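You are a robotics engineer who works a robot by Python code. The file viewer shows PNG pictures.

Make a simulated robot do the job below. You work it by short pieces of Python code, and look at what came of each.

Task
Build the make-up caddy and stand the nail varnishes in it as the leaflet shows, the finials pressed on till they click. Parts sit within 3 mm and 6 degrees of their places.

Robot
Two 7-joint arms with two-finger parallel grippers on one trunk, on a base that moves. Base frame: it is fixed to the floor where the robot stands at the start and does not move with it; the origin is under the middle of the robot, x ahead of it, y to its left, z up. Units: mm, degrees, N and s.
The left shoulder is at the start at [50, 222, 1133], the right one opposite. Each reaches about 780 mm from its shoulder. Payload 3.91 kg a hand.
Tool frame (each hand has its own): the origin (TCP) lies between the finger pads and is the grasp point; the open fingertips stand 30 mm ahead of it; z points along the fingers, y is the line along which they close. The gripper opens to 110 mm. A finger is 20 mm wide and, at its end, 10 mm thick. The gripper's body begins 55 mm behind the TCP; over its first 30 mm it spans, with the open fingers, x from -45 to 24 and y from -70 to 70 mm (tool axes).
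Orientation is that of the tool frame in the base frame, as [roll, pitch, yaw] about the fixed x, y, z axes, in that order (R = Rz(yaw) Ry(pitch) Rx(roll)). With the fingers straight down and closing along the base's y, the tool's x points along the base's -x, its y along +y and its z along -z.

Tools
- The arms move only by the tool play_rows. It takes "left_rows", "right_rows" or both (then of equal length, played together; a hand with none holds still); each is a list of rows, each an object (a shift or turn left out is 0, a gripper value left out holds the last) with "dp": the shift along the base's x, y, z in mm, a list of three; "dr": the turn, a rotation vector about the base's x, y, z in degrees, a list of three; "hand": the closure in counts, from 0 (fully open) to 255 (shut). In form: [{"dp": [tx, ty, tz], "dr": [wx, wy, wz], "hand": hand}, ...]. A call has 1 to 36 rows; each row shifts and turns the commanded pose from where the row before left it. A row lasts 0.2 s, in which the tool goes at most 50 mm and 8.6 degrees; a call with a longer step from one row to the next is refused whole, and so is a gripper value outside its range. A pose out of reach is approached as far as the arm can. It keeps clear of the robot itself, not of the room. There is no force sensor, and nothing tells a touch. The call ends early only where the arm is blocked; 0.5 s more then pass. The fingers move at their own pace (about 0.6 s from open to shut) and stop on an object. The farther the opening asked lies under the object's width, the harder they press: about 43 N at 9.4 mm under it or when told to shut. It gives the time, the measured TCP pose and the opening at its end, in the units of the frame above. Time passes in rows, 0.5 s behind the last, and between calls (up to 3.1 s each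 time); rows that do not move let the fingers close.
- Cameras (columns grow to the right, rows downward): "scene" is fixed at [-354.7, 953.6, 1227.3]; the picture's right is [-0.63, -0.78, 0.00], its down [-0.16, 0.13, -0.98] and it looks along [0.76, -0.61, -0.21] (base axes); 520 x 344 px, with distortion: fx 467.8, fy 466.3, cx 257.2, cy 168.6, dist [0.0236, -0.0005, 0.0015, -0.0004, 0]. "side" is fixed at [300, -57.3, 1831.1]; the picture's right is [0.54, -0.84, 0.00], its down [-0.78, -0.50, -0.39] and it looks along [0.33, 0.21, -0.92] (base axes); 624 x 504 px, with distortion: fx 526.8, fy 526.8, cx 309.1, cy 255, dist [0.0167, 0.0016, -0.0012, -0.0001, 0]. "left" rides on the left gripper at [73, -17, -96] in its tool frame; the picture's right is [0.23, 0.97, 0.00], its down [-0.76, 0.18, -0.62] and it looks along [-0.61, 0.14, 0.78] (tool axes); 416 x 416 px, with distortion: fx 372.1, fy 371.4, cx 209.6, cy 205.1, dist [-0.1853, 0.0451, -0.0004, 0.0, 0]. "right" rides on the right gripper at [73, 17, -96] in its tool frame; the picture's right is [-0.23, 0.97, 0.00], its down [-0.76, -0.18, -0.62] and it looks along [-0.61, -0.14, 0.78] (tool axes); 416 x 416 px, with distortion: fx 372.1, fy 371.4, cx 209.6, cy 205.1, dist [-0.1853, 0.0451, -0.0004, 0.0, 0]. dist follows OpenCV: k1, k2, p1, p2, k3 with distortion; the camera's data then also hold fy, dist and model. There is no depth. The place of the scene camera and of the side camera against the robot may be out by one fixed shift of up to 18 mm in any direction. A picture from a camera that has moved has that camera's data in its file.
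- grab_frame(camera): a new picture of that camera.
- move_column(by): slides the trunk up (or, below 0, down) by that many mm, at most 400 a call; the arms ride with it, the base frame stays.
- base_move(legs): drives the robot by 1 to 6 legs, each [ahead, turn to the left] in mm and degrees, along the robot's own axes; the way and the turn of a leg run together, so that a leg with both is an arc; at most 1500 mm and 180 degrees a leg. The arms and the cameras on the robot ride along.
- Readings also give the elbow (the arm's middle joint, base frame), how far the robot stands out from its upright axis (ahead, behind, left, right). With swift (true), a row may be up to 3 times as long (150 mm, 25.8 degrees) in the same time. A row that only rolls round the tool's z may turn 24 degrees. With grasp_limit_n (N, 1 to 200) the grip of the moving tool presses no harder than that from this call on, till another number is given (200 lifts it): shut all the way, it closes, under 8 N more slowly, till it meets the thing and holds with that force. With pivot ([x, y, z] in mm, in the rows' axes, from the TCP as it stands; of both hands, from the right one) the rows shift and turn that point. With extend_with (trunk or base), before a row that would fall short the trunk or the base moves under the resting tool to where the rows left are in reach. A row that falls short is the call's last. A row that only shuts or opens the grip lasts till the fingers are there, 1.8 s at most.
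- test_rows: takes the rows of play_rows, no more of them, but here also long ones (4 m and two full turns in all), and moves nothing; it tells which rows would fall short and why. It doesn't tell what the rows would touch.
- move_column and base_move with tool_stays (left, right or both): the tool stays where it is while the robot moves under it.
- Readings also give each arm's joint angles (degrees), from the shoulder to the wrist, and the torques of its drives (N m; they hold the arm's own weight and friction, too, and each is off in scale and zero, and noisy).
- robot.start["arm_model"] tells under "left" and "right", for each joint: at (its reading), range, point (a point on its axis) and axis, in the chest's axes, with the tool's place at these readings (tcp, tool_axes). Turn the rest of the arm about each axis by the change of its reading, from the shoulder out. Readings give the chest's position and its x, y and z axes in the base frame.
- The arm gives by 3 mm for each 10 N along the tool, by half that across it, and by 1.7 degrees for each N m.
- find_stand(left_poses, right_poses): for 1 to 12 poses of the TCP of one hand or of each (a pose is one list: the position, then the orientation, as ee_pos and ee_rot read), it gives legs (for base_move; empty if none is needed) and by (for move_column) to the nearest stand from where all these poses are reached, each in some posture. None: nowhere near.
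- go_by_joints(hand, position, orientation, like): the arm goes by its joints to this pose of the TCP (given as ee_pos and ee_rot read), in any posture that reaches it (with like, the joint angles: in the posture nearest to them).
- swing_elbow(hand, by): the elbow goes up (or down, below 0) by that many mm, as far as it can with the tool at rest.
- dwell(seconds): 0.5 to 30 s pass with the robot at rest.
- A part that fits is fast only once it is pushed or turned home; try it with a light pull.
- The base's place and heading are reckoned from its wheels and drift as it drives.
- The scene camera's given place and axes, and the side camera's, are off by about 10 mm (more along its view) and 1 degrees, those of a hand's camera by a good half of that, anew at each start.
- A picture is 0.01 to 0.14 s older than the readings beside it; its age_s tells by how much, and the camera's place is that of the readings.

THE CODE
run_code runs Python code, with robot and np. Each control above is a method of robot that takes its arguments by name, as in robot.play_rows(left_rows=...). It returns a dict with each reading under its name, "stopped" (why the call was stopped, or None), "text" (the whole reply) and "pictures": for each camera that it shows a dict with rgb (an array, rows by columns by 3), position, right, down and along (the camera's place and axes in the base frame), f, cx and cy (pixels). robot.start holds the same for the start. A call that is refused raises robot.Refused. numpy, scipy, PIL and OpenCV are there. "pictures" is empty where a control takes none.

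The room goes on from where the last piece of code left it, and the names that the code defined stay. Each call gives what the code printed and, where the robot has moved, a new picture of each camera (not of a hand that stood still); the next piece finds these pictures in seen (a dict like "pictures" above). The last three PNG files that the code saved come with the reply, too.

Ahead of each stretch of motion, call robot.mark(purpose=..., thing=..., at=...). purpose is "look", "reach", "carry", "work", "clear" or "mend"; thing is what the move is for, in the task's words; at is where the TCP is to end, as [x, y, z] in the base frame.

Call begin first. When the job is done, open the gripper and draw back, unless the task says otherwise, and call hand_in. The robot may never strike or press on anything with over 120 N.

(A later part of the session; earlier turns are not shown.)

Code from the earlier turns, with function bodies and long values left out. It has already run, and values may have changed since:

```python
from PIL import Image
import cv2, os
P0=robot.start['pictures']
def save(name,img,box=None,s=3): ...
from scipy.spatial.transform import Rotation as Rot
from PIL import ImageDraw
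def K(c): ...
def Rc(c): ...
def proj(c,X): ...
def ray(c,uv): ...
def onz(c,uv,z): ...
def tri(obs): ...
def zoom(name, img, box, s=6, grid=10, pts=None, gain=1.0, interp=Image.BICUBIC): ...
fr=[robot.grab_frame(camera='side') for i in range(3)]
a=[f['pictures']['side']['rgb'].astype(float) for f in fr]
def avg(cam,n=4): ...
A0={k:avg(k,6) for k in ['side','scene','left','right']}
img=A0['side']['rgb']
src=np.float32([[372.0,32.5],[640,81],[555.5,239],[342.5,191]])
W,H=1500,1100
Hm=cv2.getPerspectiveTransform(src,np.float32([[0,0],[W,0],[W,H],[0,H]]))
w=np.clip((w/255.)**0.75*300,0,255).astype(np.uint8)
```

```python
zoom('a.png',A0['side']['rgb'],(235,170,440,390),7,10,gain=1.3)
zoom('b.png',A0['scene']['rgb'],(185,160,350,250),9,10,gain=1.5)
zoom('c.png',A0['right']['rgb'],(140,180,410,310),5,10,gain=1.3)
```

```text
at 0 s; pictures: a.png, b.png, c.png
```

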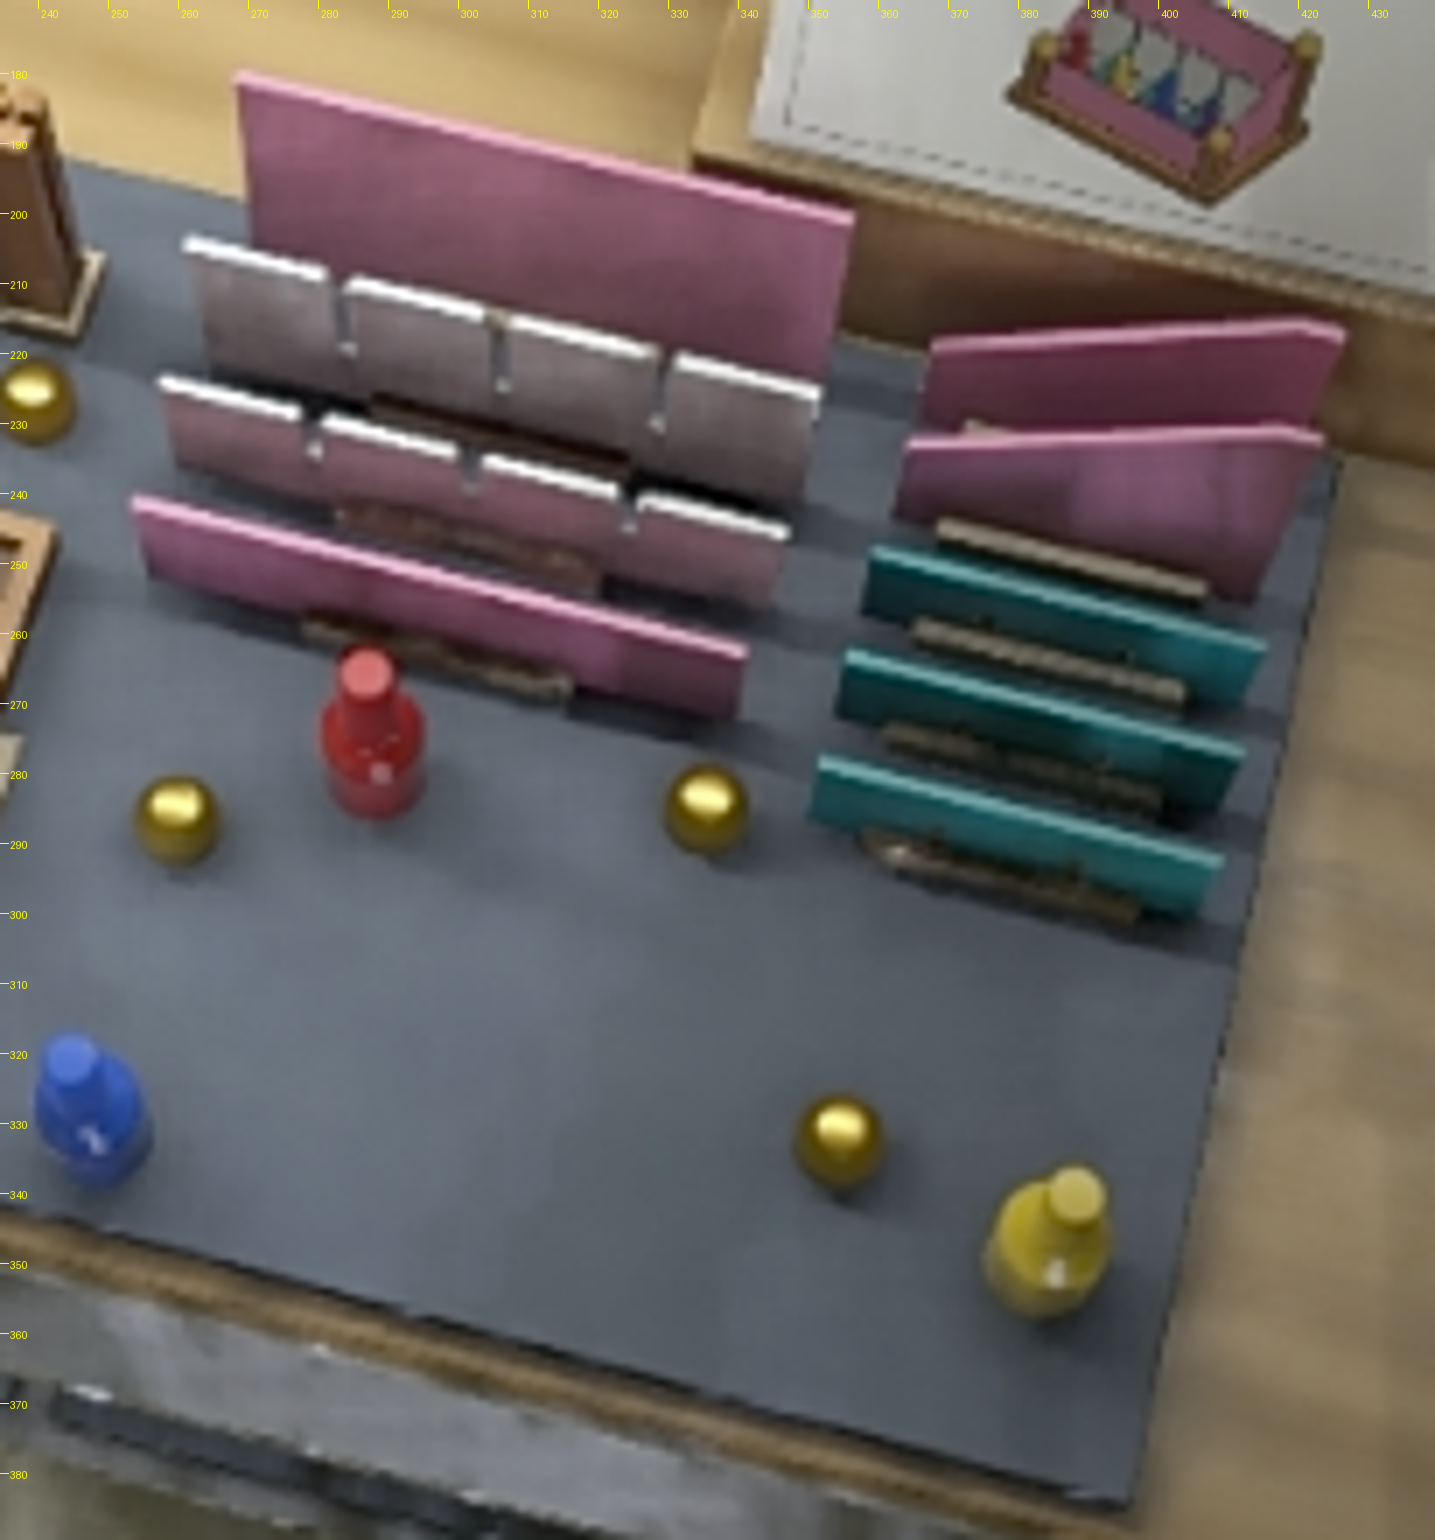

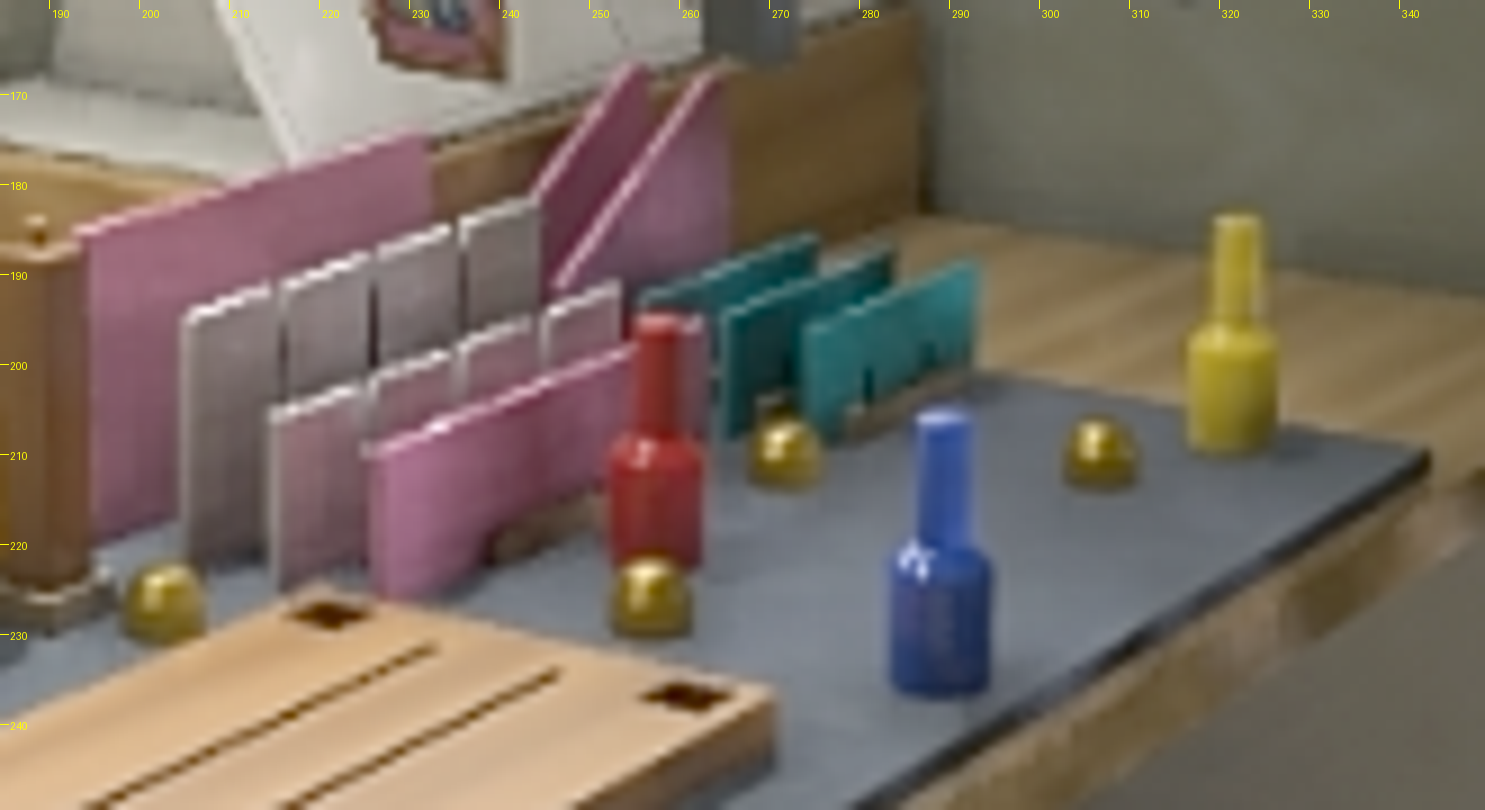

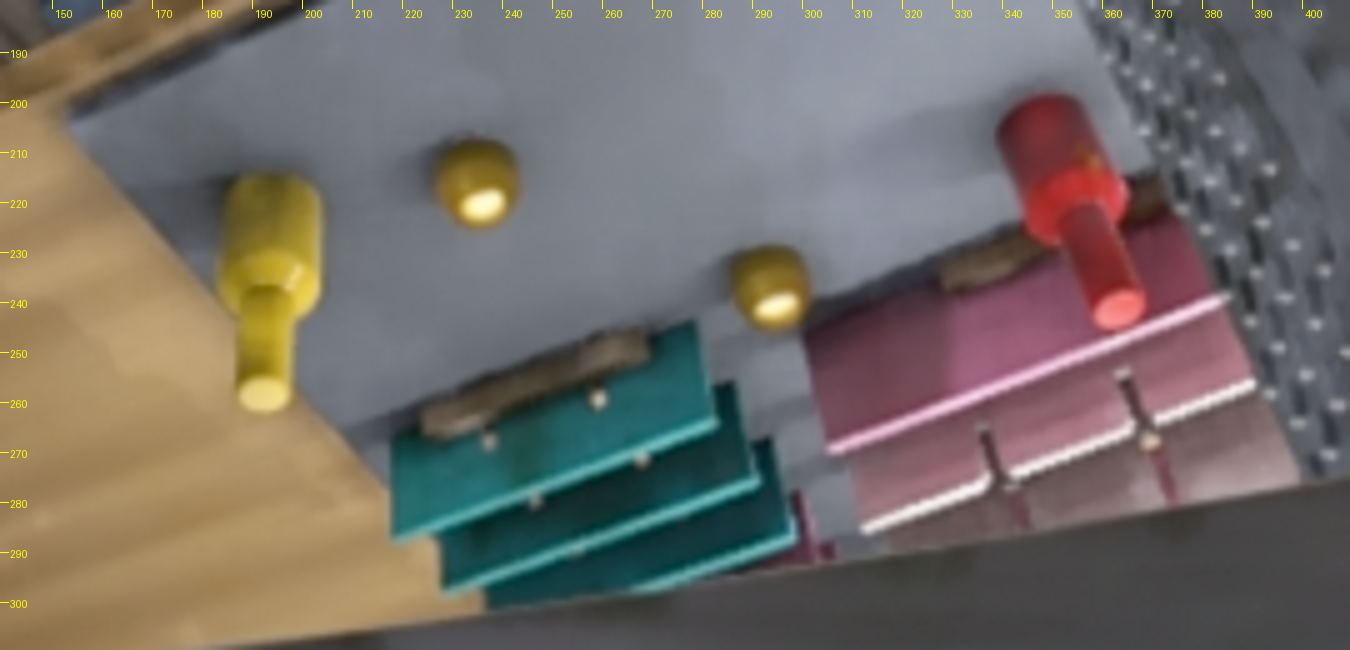

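```python
from scipy.optimize import least_squares
np.set_printoptions(precision=2,suppress=True,linewidth=160)
def Z(x0,y0,s): return lambda X,Y:(x0+X/s-.5,y0+Y/s-.5)
sa=Z(95,205,9); sb=Z(140,210,10); sc=Z(60,135,6); sp=Z(140,155,11); sq=Z(120,170,13)
ta=Z(235,170,7); tb=Z(185,160,9); tc=Z(140,180,5); lz=Z(0,80,3)
OB={
'BL':dict(side=sa(403,126),scene=sb(173,428),left=sc(1308,743)),
'BR':dict(side=sa(1332,359),scene=sb(803,150),left=sc(289,802)),
'FR':dict(side=sa(1114,996),scene=sb(1313,266),left=sc(76,217)),
'FL':dict(side=sa(139,736),scene=sb(738,593),left=sc(1336,123)),
'hBL':dict(side=sa(448.5,212.5),scene=sb(289,419),left=sc(1225,691)),
'hBR':dict(side=sa(1234,410),scene=sb(816,183),left=sc(347,740)),
'hFR':dict(side=sa(1059,898),scene=sb(1213,274),left=sc(196,292)),
'hFL':dict(side=sa(243,684),scene=sb(719,538),left=sc(1233,217)),
'sBl':dict(side=sa(391,368),scene=sb(434,458),left=sc(1217,552)),
'sBr':dict(side=sa(1166,565),scene=sb(935,218),left=sc(311,607)),
'sFl':dict(side=sa(323,524),scene=sb(574,498),left=sc(1217,394)),
'sFr':dict(side=sa(1106,727),scene=sb(1074,244),left=sc(261,458)),
'matFL':dict(side=sa(49,896),scene=sb(848,742),left=lz(875,109)),
'matBL':dict(side=sp(206,188),left=sc(1322,1023),scene=(100+73/5-.5,80+853/5-.5)),
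'matFR':dict(side=ta(1130,1500),scene=tb(1428,447),right=tc(68,124)),
'purple':dict(side=sp(238,440),scene=sq(525,612),left=sc(1096,1090)),
'red':dict(side=ta(367,674),scene=tb(659,320),right=tc(1119,308)),
'yellow':dict(side=ta(1077,1193),scene=tb(1238,220),right=tc(264,394)),
'blue':dict(side=ta(71,1059),scene=tb(944,417)),
'pinkF_l':dict(side=ta(133,501),scene=tb(375,452),left=sc(137,919)),
'pinkF_r':dict(side=ta(747,653),scene=tb(700,320),right=tc(828,450)),
'whF_l':dict(side=ta(159,381),scene=tb(273,415),left=sc(193,1038)),
'whF_r':dict(side=ta(789,533),scene=tb(617,286),right=tc(862,529)),
'whB_l':dict(side=ta(184,243),scene=tb(187,320)),
'whB_r':dict(side=ta(820,394),scene=tb(537,201)),
'pinkB_l':dict(side=ta(235,77),scene=tb(78,236)),
'pinkB_r':dict(side=ta(853,219),scene=tb(428,134)),
't1_l':dict(side=ta(819,761),scene=tb(806,331),right=tc(717,423)),
't1_r':dict(side=ta(1223,861),scene=tb(979,262),right=tc(393,540)),
't2_l':dict(side=ta(846,655),scene=tb(724,314),right=tc(759,481)),
't2_r':dict(side=ta(1245,752),scene=tb(893,248),right=tc(443,591)),
't3_l':dict(side=ta(872,551),scene=tb(641,297),right=tc(796,538)),
't3_r':dict(side=ta(1266,648),scene=tb(816,235)),
's1_l':dict(side=ta(906,445),scene=tb(557,287)),
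's1_r':dict(side=ta(1325,439),scene=tb(729,62)),
's2_r':dict(side=ta(1346,333),scene=tb(646,62)),
'f1':dict(side=sp(1099,790),scene=tb(165,603),left=sc(421,885)),
'f2':dict(side=ta(177,818),scene=tb(652,597),left=lz(148,433)),
'f3':dict(side=ta(707,807),scene=tb(786,456),right=tc(772,289)),
'f4':dict(side=ta(840,1139),scene=tb(1101,456),right=tc(479,186)),
'p1':dict(side=sp(201,270),scene=sq(252,710),left=sc(1217,1126)),
'p2':dict(side=sp(432,196),scene=sq(477,358)),
'p3':dict(side=sp(786,410),scene=sq(705,545),left=sc(710,1152)),
'p4':dict(side=sp(1049,342),scene=sq(899,232)),
}
def adj(c,p):
    c=dict(c); R=Rc(c); R2=R@Rot.from_rotvec(np.radians(p[3:6])).as_matrix().T
    c['position']=np.array(c['position'])+p[:3]; c['right'],c['down'],c['along']=R2; return c
names=list(OB); cams=['side','scene','left','right']
X0=np.array([tri([(A0[k],uv) for k,uv in OB[n].items()])[0] for n in names])
def res(p):
    C={k:adj(A0[k],p[6*i:6*i+6]) for i,k in enumerate(cams)}
    X=p[24:].reshape(-1,3); r=[]
    for n,x in zip(names,X):
        for k,uv in OB[n].items(): r+=list((proj(C[k],x)[0]-uv)/0.4)
    for i,k in enumerate(cams):
        s=(14,1.0) if i<2 else (3.5,0.4)
        r+=list(p[6*i:6*i+3]/s[0])+list(p[6*i+3:6*i+6]/s[1])
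    zz=X[:12,2]; r+=list((zz-zz.mean())/0.3)
    zz=X[12:15,2]; r+=list((zz-zz.mean())/0.5)
    return np.array(r)
sol=least_squares(res,np.r_[np.zeros(24),X0.ravel()],loss='soft_l1')
print(sol.x[:24].reshape(4,6)); X=sol.x[24:].reshape(-1,3)
C0={k:adj(A0[k],sol.x[6*i:6*i+6]) for i,k in enumerate(cams)}
PT=dict(zip(names,X))
for n in names: print(n,PT[n],[ (k,np.round(proj(C0[k],PT[n])[0]-uv,1).tolist()) for k,uv in OB[n].items()])
```

```text
[[ -7.14   2.06 -20.15   0.34   0.12   0.34]
 [ -8.96  -6.11   1.29  -0.3    0.14  -0.52]
 [  9.61   1.21  -4.38   0.19   0.52  -0.05]
 [ -3.35  -0.96  12.62  -0.49  -0.14   0.17]]
BL [511.48 510.8  838.12] [('side', [0.0, 0.1]), ('scene', [-0.1, 0.2]), ('left', [-0.0, 0.0])]
BR [579.95 298.03 838.13] [('side', [0.1, -0.3]), ('scene', [-0.0, -0.0]), ('left', [-0.0, -0.3])]
FR [433.78 250.59 838.03] [('side', [-0.2, -0.0]), ('scene', [0.4, 0.0]), ('left', [-0.0, 0.2])]
FL [365.4  463.36 838.06] [('side', [-0.4, 0.3]), ('scene', [-0.4, -0.0]), ('left', [-0.2, 0.1])]
hBL [500.36 488.22 838.08] [('side', [-0.0, -0.1]), ('scene', [0.2, 0.1]), ('left', [0.0, 0.1])]
hBR [557.39 309.41 838.03] [('side', [-0.2, -0.1]), ('scene', [0.1, -0.1]), ('left', [-0.1, 0.0])]
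hFR [445.22 273.2  838.09] [('side', [0.1, -0.1]), ('scene', [0.1, -0.0]), ('left', [0.0, -0.1])]
hFL [387.75 452.11 838.16] [('side', [0.0, -0.0]), ('scene', [-0.0, 0.4]), ('left', [-0.0, -0.0])]
sBl [463.47 474.14 838.05] [('side', [0.0, -0.1]), ('scene', [0.0, -0.2]), ('left', [0.0, -0.1])]
sBr [519.45 299.62 838.04] [('side', [0.1, -0.1]), ('scene', [0.3, -0.4]), ('left', [0.1, -0.0])]
sFl [426.1  461.97 838.01] [('side', [0.1, 0.0]), ('scene', [0.3, -0.2]), ('left', [0.2, 0.1])]
sFr [481.83 287.38 838.16] [('side', [0.3, 0.1]), ('scene', [-0.2, 0.0]), ('left', [0.1, -0.2])]
matFL [328.19 463.36 820.54] [('side', [0.1, 0.6]), ('scene', [-0.5, -0.2]), ('left', [0.0, -0.0])]
matBL [626.29 559.85 820.61] [('side', [0.2, 0.1]), ('left', [0.1, -0.2]), ('scene', [-0.2, -0.3])]
matFR [508.89 -98.61 820.54] [('side', [-0.2, -0.0]), ('scene', [0.2, 0.3]), ('right', [-0.0, 0.3])]
purple [562.16 474.02 898.12] [('side', [-0.0, 0.1]), ('scene', [0.1, 0.4]), ('left', [-0.0, 0.2])]
red [570.94 180.58 898.29] [('side', [0.1, 0.1]), ('scene', [-0.0, 0.0]), ('right', [0.1, 0.0])]
yellow [551.01 -47.17 898.49] [('side', [-0.0, 0.0]), ('scene', [-0.2, -0.0]), ('right', [-0.1, -0.0])]
blue [442.18 185.2  899.4 ] [('side', [-0.0, -0.0]), ('scene', [0.0, 0.0])]
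pinkF_l [587.48 272.11 871.28] [('side', [0.0, -0.2]), ('scene', [0.1, -0.2]), ('left', [0.0, -0.2])]
pinkF_r [641.79 103.63 870.2 ] [('side', [0.2, -0.2]), ('scene', [0.4, 0.0]), ('right', [0.1, -0.1])]
whF_l [619.89 285.64 876.72] [('side', [-0.1, -0.2]), ('scene', [-0.0, 0.1]), ('left', [-0.1, -0.1])]
whF_r [676.24 111.6  875.47] [('side', [0.1, 0.0]), ('scene', [0.1, 0.1]), ('right', [0.1, 0.0])]
whB_l [650.11 295.19 900.73] [('side', [0.0, 0.0]), ('scene', [-0.0, -0.0])]
whB_r [706.24 121.88 900.2 ] [('side', [0.0, 0.0]), ('scene', [-0.0, -0.0])]
pinkB_l [693.18 305.8  919.53] [('side', [0.0, 0.1]), ('scene', [-0.1, -0.1])]
pinkB_r [748.05 137.91 918.27] [('side', [0.1, 0.3]), ('scene', [-0.6, -0.2])]
t1_l [627.44  71.63 864.78] [('side', [0.1, -0.3]), ('scene', [0.2, -0.2]), ('right', [-0.0, -0.2])]
t1_r [661.27 -35.09 864.  ] [('side', [-0.0, 0.1]), ('scene', [-0.5, -0.1]), ('right', [-0.1, -0.0])]
t2_l [657.56  81.68 865.09] [('side', [-0.2, -0.1]), ('scene', [0.0, 0.0]), ('right', [-0.2, 0.0])]
t2_r [692.36 -24.84 863.39] [('side', [-0.1, 0.1]), ('scene', [-0.1, 0.2]), ('right', [-0.0, 0.2])]
t3_l [688.17  91.43 865.75] [('side', [-0.1, -0.1]), ('scene', [0.2, 0.1]), ('right', [-0.0, 0.0])]
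t3_r [722.23 -15.14 864.34] [('side', [0.0, 0.1]), ('scene', [-0.1, -0.0])]
s1_l [722.38 100.33 863.71] [('side', [-0.0, -0.1]), ('scene', [0.1, 0.1])]
s1_r [756.44  -2.28 923.42] [('side', [0.0, 0.1]), ('scene', [-0.2, -0.1])]
s2_r [789.75   8.24 919.15] [('side', [0.0, 0.1]), ('scene', [-0.1, -0.1])]
f1 [611.   329.31 830.79] [('side', [0.1, 0.2]), ('scene', [0.0, 0.1]), ('left', [0.1, 0.2])]
f2 [526.07 218.91 830.85] [('side', [-0.1, 0.2]), ('scene', [0.1, 0.5]), ('left', [-0.0, 0.3])]
f3 [610.11  95.27 830.32] [('side', [0.1, 0.1]), ('scene', [0.0, 0.0]), ('right', [0.1, 0.0])]
f4 [548.77  14.79 830.52] [('side', [0.1, -0.2]), ('scene', [0.0, -0.2]), ('right', [-0.0, -0.2])]
p1 [591.56 512.23 881.77] [('side', [-0.1, -0.1]), ('scene', [-0.0, -0.1]), ('left', [-0.1, -0.1])]
p2 [609.44 457.2  931.71] [('side', [-0.0, -0.2]), ('scene', [0.2, 0.1])]
p3 [626.39 403.42 881.86] [('side', [-0.1, -0.1]), ('scene', [-0.0, 0.1]), ('left', [-0.1, 0.0])]
p4 [644.38 348.42 931.29] [('side', [-0.0, -0.0]), ('scene', [0.1, 0.0])]
at 0 s; pictures: none, as the robot has not moved
```

```python
cen=np.mean([PT[n] for n in ['BL','BR','FR','FL']],0)
bv=(PT['BL']+PT['FL']-PT['BR']-PT['FR']); th=np.arctan2(-bv[0],bv[1]); print(cen,np.degrees(th))
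def Rz(d): return Rot.from_euler('z',d,degrees=True).as_matrix()
RW=Rz(np.degrees(th))
toW=lambda X:(np.array(X)-cen)@RW
for n in names: print(n,toW(PT[n]))
print('robot',toW([0,0,0]))
zoom('a.png',A0['scene']['rgb'],(0,0,520,344),3,20,gain=1.8)
zoom('b.png',A0['side']['rgb'],(0,0,624,504),2,20,gain=1.6)
im=np.hstack([A0['left']['rgb'],A0['right']['rgb']])
zoom('c.png',im,(0,0,832,416),2,20,gain=1.6)
```

```text
[472.65 380.69 838.08] 17.827760281905423
BL [ 76.79 111.97   0.04]
BR [  76.84 -111.54    0.04]
FR [ -76.84 -111.96   -0.06]
FL [-76.79 111.53  -0.02]
hBL [59.29 93.88 -0.01]
hBR [ 58.84 -93.81  -0.05]
hFR [-59.03 -93.93   0.  ]
hFL [-58.97  93.98   0.08]
sBl [19.87 91.77 -0.04]
sBr [ 19.72 -91.51  -0.05]
sFl [-19.43  91.62  -0.07]
sFr [-19.83 -91.64   0.08]
matFL [-112.22  122.93  -17.54]
matBL [201.11 123.52 -17.47]
matFR [-112.24 -467.38  -17.54]
purple [113.78  61.44  60.03]
red [  32.3  -220.6    60.21]
yellow [ -56.4  -431.31   60.4 ]
blue [ -88.87 -176.78   61.32]
pinkF_l [  76.07 -138.52   33.19]
pinkF_r [  76.19 -315.54   32.12]
whF_l [ 111.06 -135.56   38.64]
whF_r [ 111.43 -318.5    37.39]
whB_l [ 142.76 -135.73   62.64]
whB_r [ 143.13 -317.9    62.12]
pinkB_l [ 187.   -138.82   81.45]
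pinkB_r [ 187.84 -315.44   80.18]
t1_l [  52.73 -341.61   26.7 ]
t1_r [  52.26 -453.56   25.92]
t2_l [  84.49 -341.27   27.01]
t2_r [  85.   -453.32   25.31]
t3_l [ 116.61 -341.36   27.67]
t3_r [ 116.4  -453.24   26.25]
s1_l [ 151.91 -343.36   25.63]
s1_r [ 152.91 -451.47   85.34]
s2_r [ 187.84 -451.65   81.07]
f1 [115.97 -91.27  -7.3 ]
f2 [   1.32 -170.37   -7.24]
f3 [  43.47 -313.8    -7.77]
f4 [ -39.56 -371.64   -7.56]
p1 [153.47  88.82  43.68]
p2 [153.64  30.95  93.62]
p3 [153.32 -25.43  43.78]
p4 [153.6  -83.3   93.21]
robot [-566.51 -217.71 -838.08]
at 0 s; pictures: a.png, b.png, c.png
```

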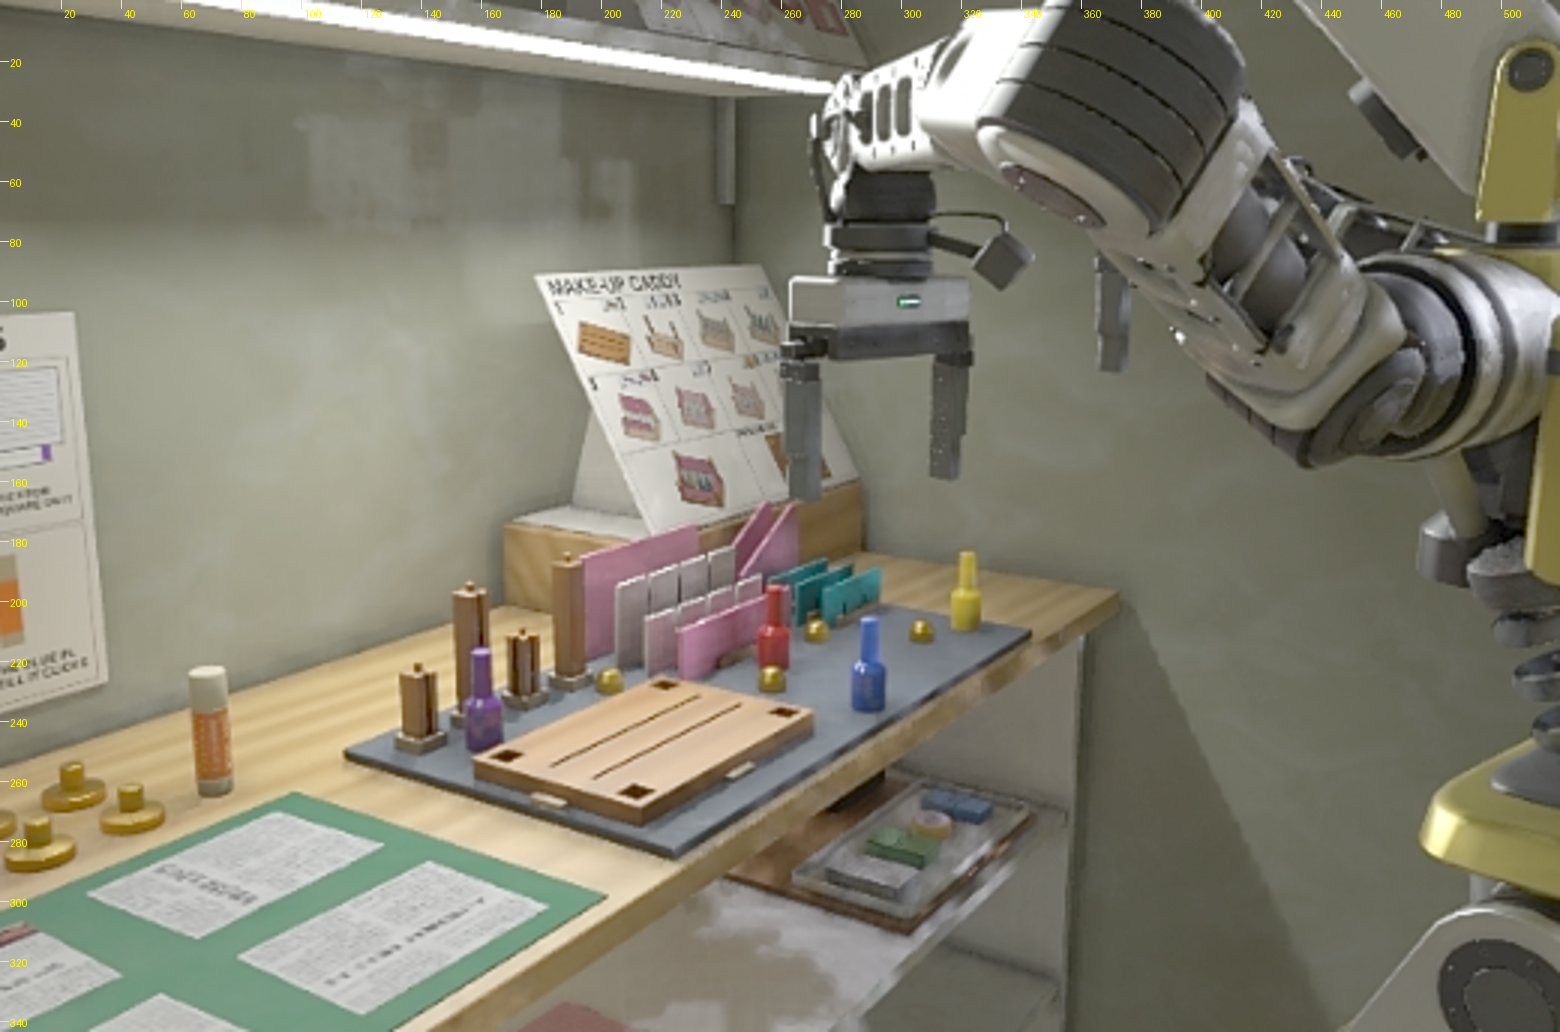

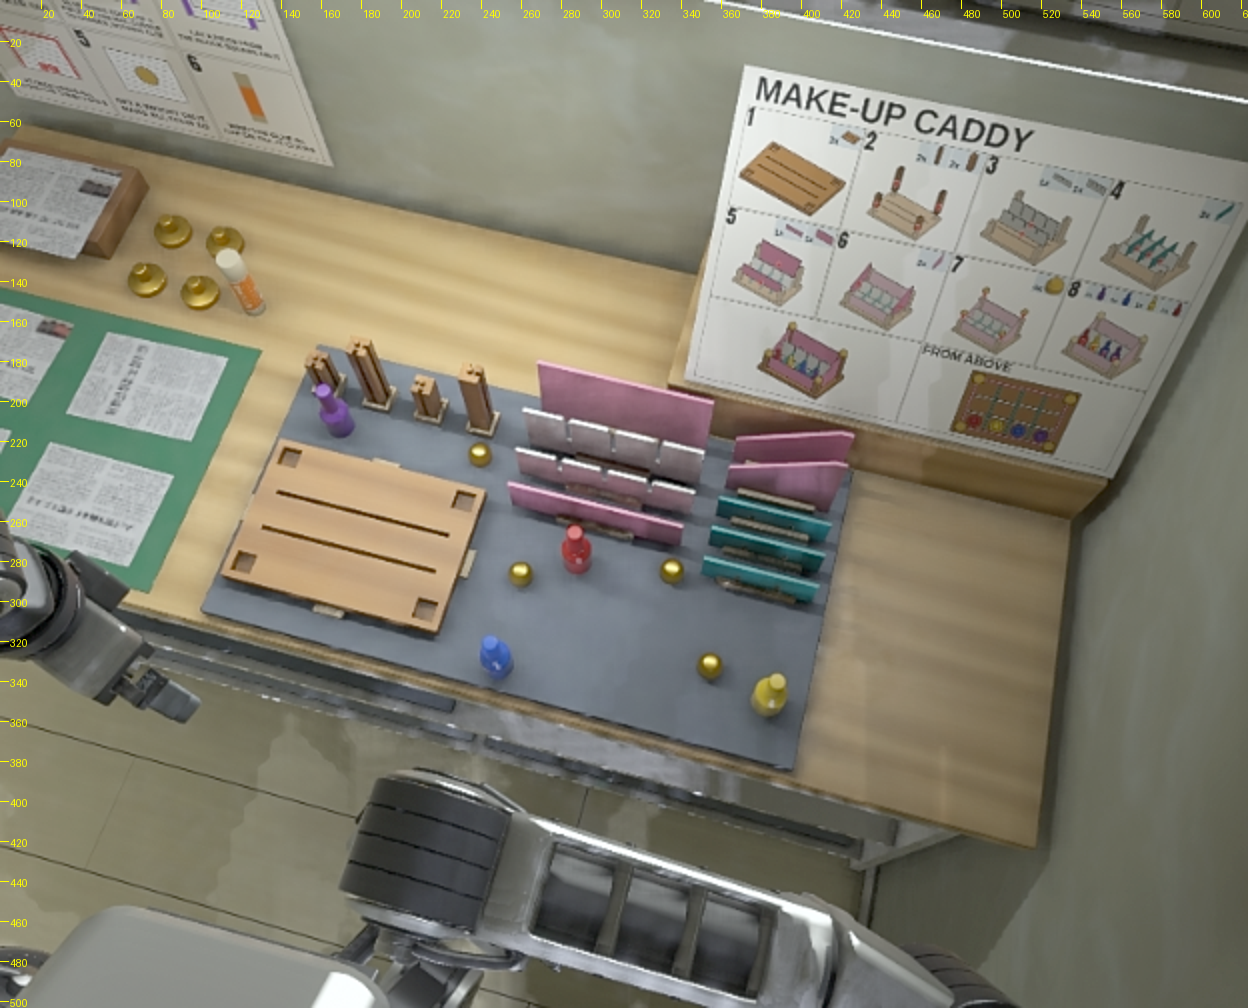

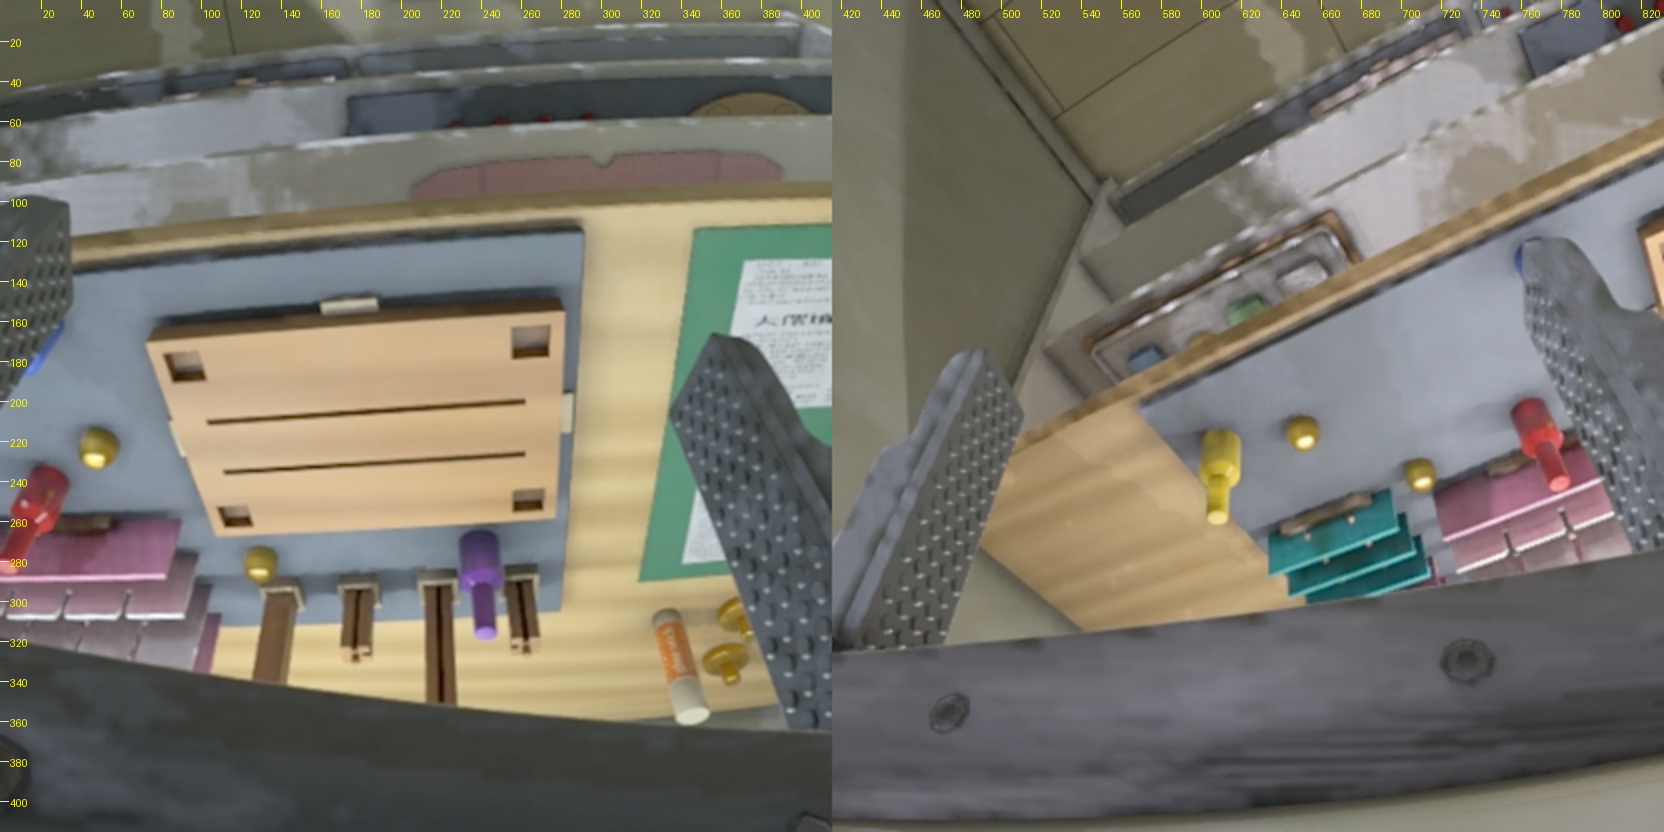

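```python
s3=Z(0,0,3); s2=Z(0,0,2)
def T(**kw):
    X,e=tri([(C0[k],uv) for k,uv in kw.items()]); return toW(X),e
print('table FR corner',T(scene=s3(1118,592),side=s2(1036,848)))
print('block FL top',T(scene=s3(646,541),side=s2(669,388)))
print('block FR top',T(scene=s3(863,484),side=s2(1107,482)))
print('leaflet TL',T(scene=s3(535,275),side=s2(745,66)))
print('leaflet BL',T(scene=s3(652,533),side=s2(685,382)))
print('shelf1 right front',T(scene=s3(1066,818),right=(1043/2-416,342/2)))
print('floor corner',toW(onz(C0['right'],(1103/2-416,182/2),0)),toW(onz(C0['side'],s2(866,872),0)))
print('floor edge',toW(onz(C0['side'],s2(600,768),0)),toW(onz(C0['side'],s2(200,667),0)))
print('table edge',toW(onz(C0['side'],s2(500,702),815)),toW(onz(C0['side'],s2(150,612),815)),toW(onz(C0['left'],(300,98),815)))
print('table back',toW(onz(C0['side'],s2(500,228),815)))
# lamp line: intersect planes
def plane(c,u1,u2):
    d=ray(c,[u1,u2]); n=np.cross(d[0],d[1]); n/=np.linalg.norm(n); return n,n@c['position']
n1,d1=plane(C0['scene'],s3(400,12),s3(820,87)); n2,d2=plane(C0['side'],s2(720,2),s2(1240,100))
bvec=RW[:,1]
for b in (-500,-200,100):
    print('lamp',toW(np.linalg.solve(np.array([n1,n2,bvec]),[d1,d2,bvec@cen+b])))
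fromW=lambda w:cen+np.array(w,float)@RW.T
TH=np.degrees(th)
def pose(w,psi): return list(fromW(w))+[180,0,(180+TH+psi+180)%360-180]
L=[pose([154,88,50],-45),pose([154,-84,100],0),pose([187,-228,90],-90),pose([187,-397,80],-90),pose([59,94,100],-90),pose([-59,-94,50],-90),pose([-56,-431,50],0),pose([-89,-177,50],0),pose([0,94,80],0)]
print(robot.find_stand(left_poses=L)['text'])
print(robot.find_stand(right_poses=L)['text'])
```

```text
table FR corner (array([-121.52, -694.56,  -29.28]), [array([0.15, 0.02]), array([-0.05, -0.29])])
block FL top (array([ 205.88, -265.71,   67.33]), [array([1.72, 0.9 ]), array([-0.7 , -2.85])])
block FR top (array([ 210.02, -693.08,   58.7 ]), [array([-0.52, -0.2 ]), array([0.21, 1.07])])
leaflet TL (array([ 361.41, -281.37,  323.21]), [array([0.18, 0.15]), array([-0.12, -0.44])])
leaflet BL (array([ 211.76, -280.58,   72.59]), [array([1.21, 0.64]), array([-0.49, -2.03])])
shelf1 right front (array([ -82.41, -671.29, -302.82]), [array([0., 0.]), array([0., 0.])])
floor corner [[ -80.48 -700.65 -838.08]] [[ -84.01 -704.05 -838.08]]
floor edge [[ -36.33 -242.31 -838.08]] [[ -49.53  482.44 -838.08]]
table edge [[-122.15 -186.66  -23.08]] [[-125.77  173.46  -23.08]] [[-128.82  132.35  -23.08]]
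table back [[404.33 -19.94 -23.08]]
lamp [ 199.95 -500.    522.03]
lamp [ 196.15 -200.    526.15]
lamp [192.34 100.   530.27]
legs: [[150.0, 0.0], [0.0, -15.0]]
by: 100.0
legs: [[0.0, 76.0], [309.2, 0.0], [0.0, -16.0]]
by: 100.0
at 0 s; pictures: scene, side
```

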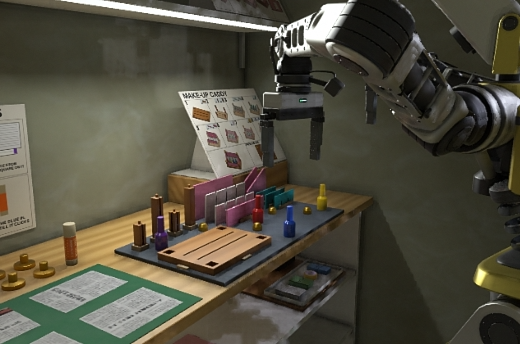

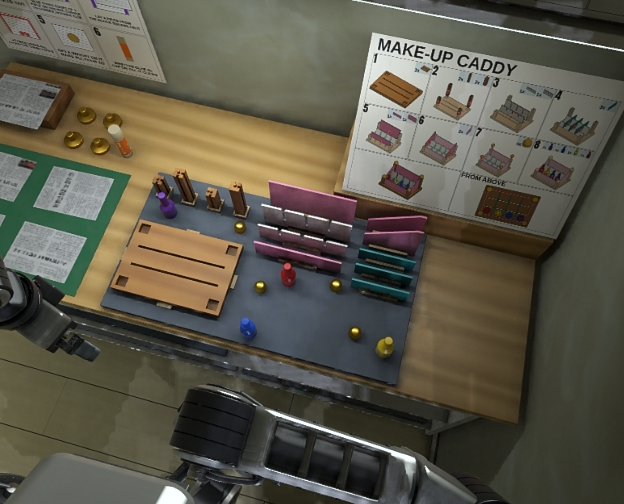

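```python
def toolR(rpy): return Rot.from_euler('xyz',rpy,degrees=True).as_matrix()
st=robot.start
Rl=toolR(st['left_ee_rot']); pl=np.array(st['left_ee_pos'])
pts=[pl+Rl@np.array(q) for q in [(10,55,30),(-10,55,30),(10,-55,30),(-10,-55,30),(10,65,30),(-10,65,30),(10,-65,30),(-10,-65,30),(24,70,-55),(-45,70,-55),(24,-70,-55),(-45,-70,-55),(73,-17,-96)]]
zoom('a.png',A0['scene']['rgb'],(240,50,360,180),10,10,gain=1.8,pts=proj(C0['scene'],pts))
zoom('b.png',A0['side']['rgb'],(0,250,120,380),9,10,gain=1.8,pts=proj(C0['side'],pts))
zoom('c.png',A0['scene']['rgb'],(160,80,300,200),9,10,gain=1.5)
```

```text
at 0 s; pictures: a.png, b.png, c.png
```

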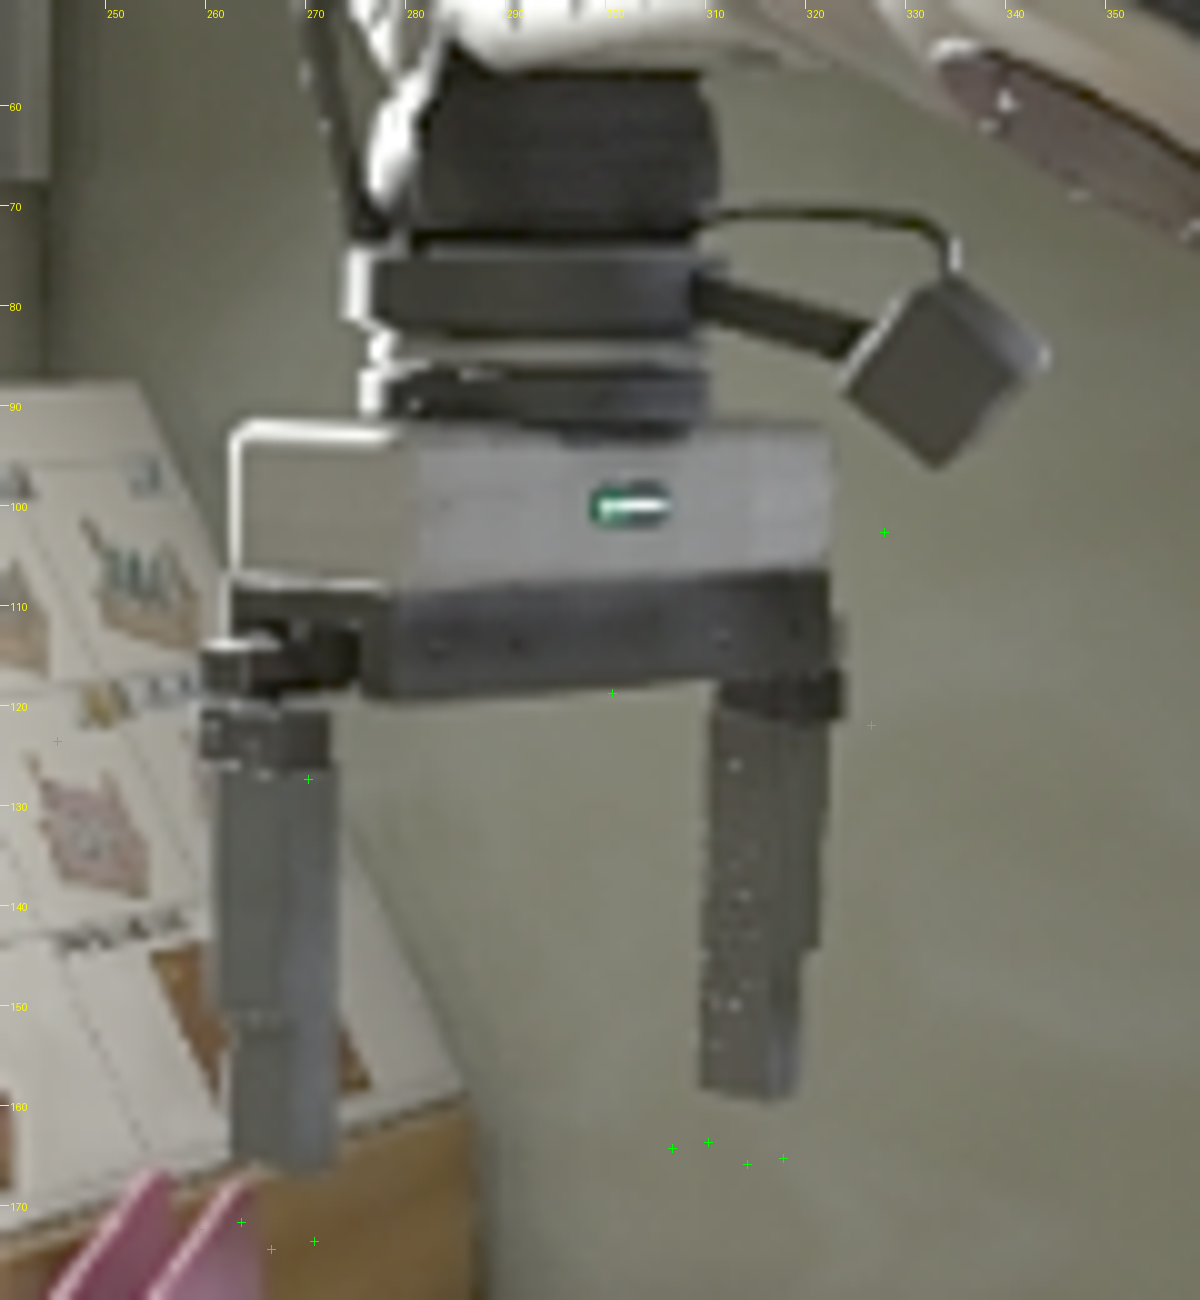

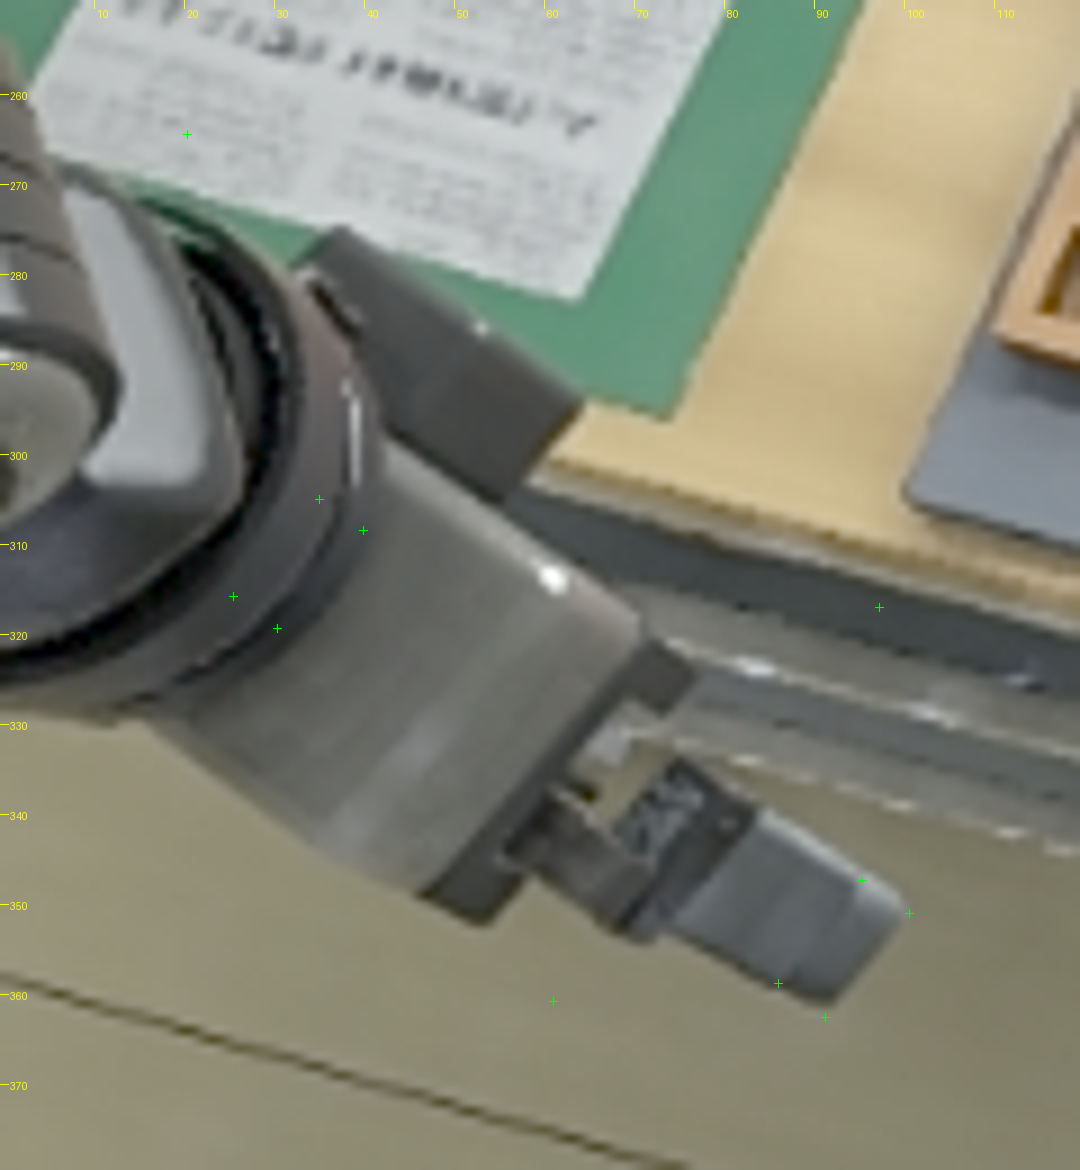

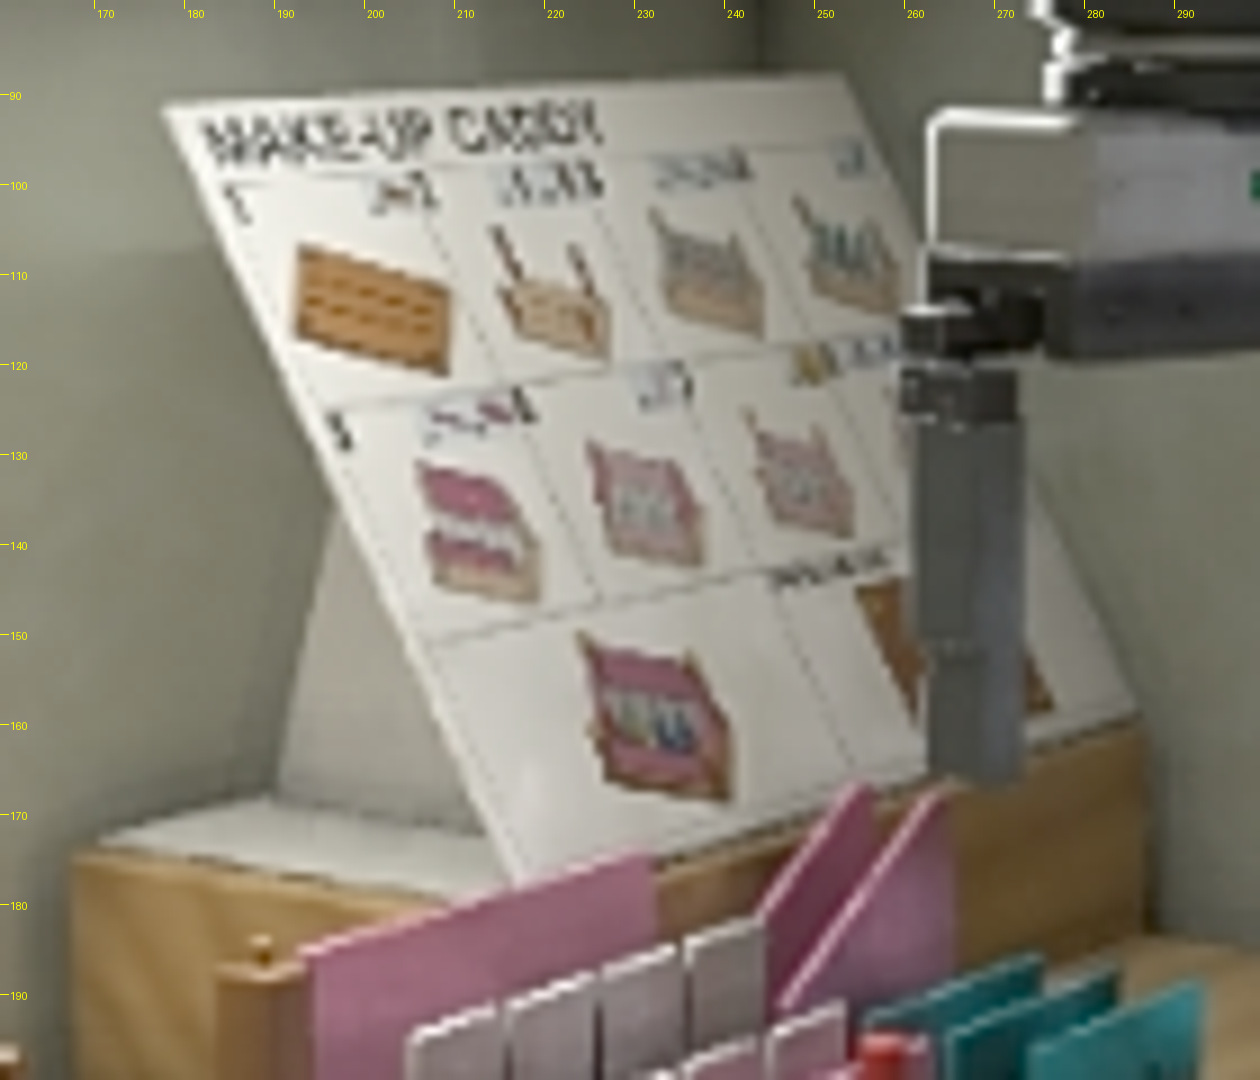

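```python
tips=[(10,55,30),(-10,55,30),(10,-55,30),(-10,-55,30),(10,65,30),(10,-65,30),(10,55,0),(-10,55,0),(10,-55,0),(-10,-55,0),(10,55,-20),(-10,55,-20),(10,-55,-20),(-10,-55,-20)]
for h,nm in (('left','a.png'),('right','b.png')):
    R_=toolR(st[h+'_ee_rot']); p_=np.array(st[h+'_ee_pos'])
    pts=[p_+R_@np.array(q) for q in tips]
    print(h,proj(A0[h],pts).round(1).tolist())
    print((A0[h]['position']-p_)@R_, Rc(A0[h])@R_)
    zoom(nm,A0[h]['rgb'],(0,70,416,416),4,20,gain=2.0,pts=proj(A0[h],pts))
print(st['left_ee_pos'],st['left_ee_rot'])
```

```text
left [[350.0, 160.5], [330.1, 198.6], [72.4, 102.7], [71.3, 148.9], [371.1, 165.6], [46.2, 98.1], [375.4, 206.7], [349.8, 247.4], [43.0, 142.5], [45.3, 194.2], [397.0, 247.9], [365.8, 289.2], [16.4, 180.3], [23.0, 235.0]]
[ 72.   -17.85 -95.83] [[ 0.23  0.97 -0.  ]
 [-0.76  0.18 -0.62]
 [-0.61  0.14  0.78]]
right [[346.5, 104.0], [347.6, 149.9], [70.1, 161.5], [89.8, 199.4], [372.7, 99.4], [49.1, 166.5], [375.7, 143.7], [373.5, 195.1], [44.8, 207.6], [70.3, 248.0], [402.1, 181.3], [395.6, 235.7], [23.4, 248.5], [54.4, 289.7]]
[ 72.43  17.9  -96.23] [[-0.23  0.97  0.  ]
 [-0.76 -0.18 -0.62]
 [-0.6  -0.14  0.78]]
[256.8, 361.6, 1077.2] [180.0, 0.1, -179.8]
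at 0 s; pictures: a.png, b.png
```

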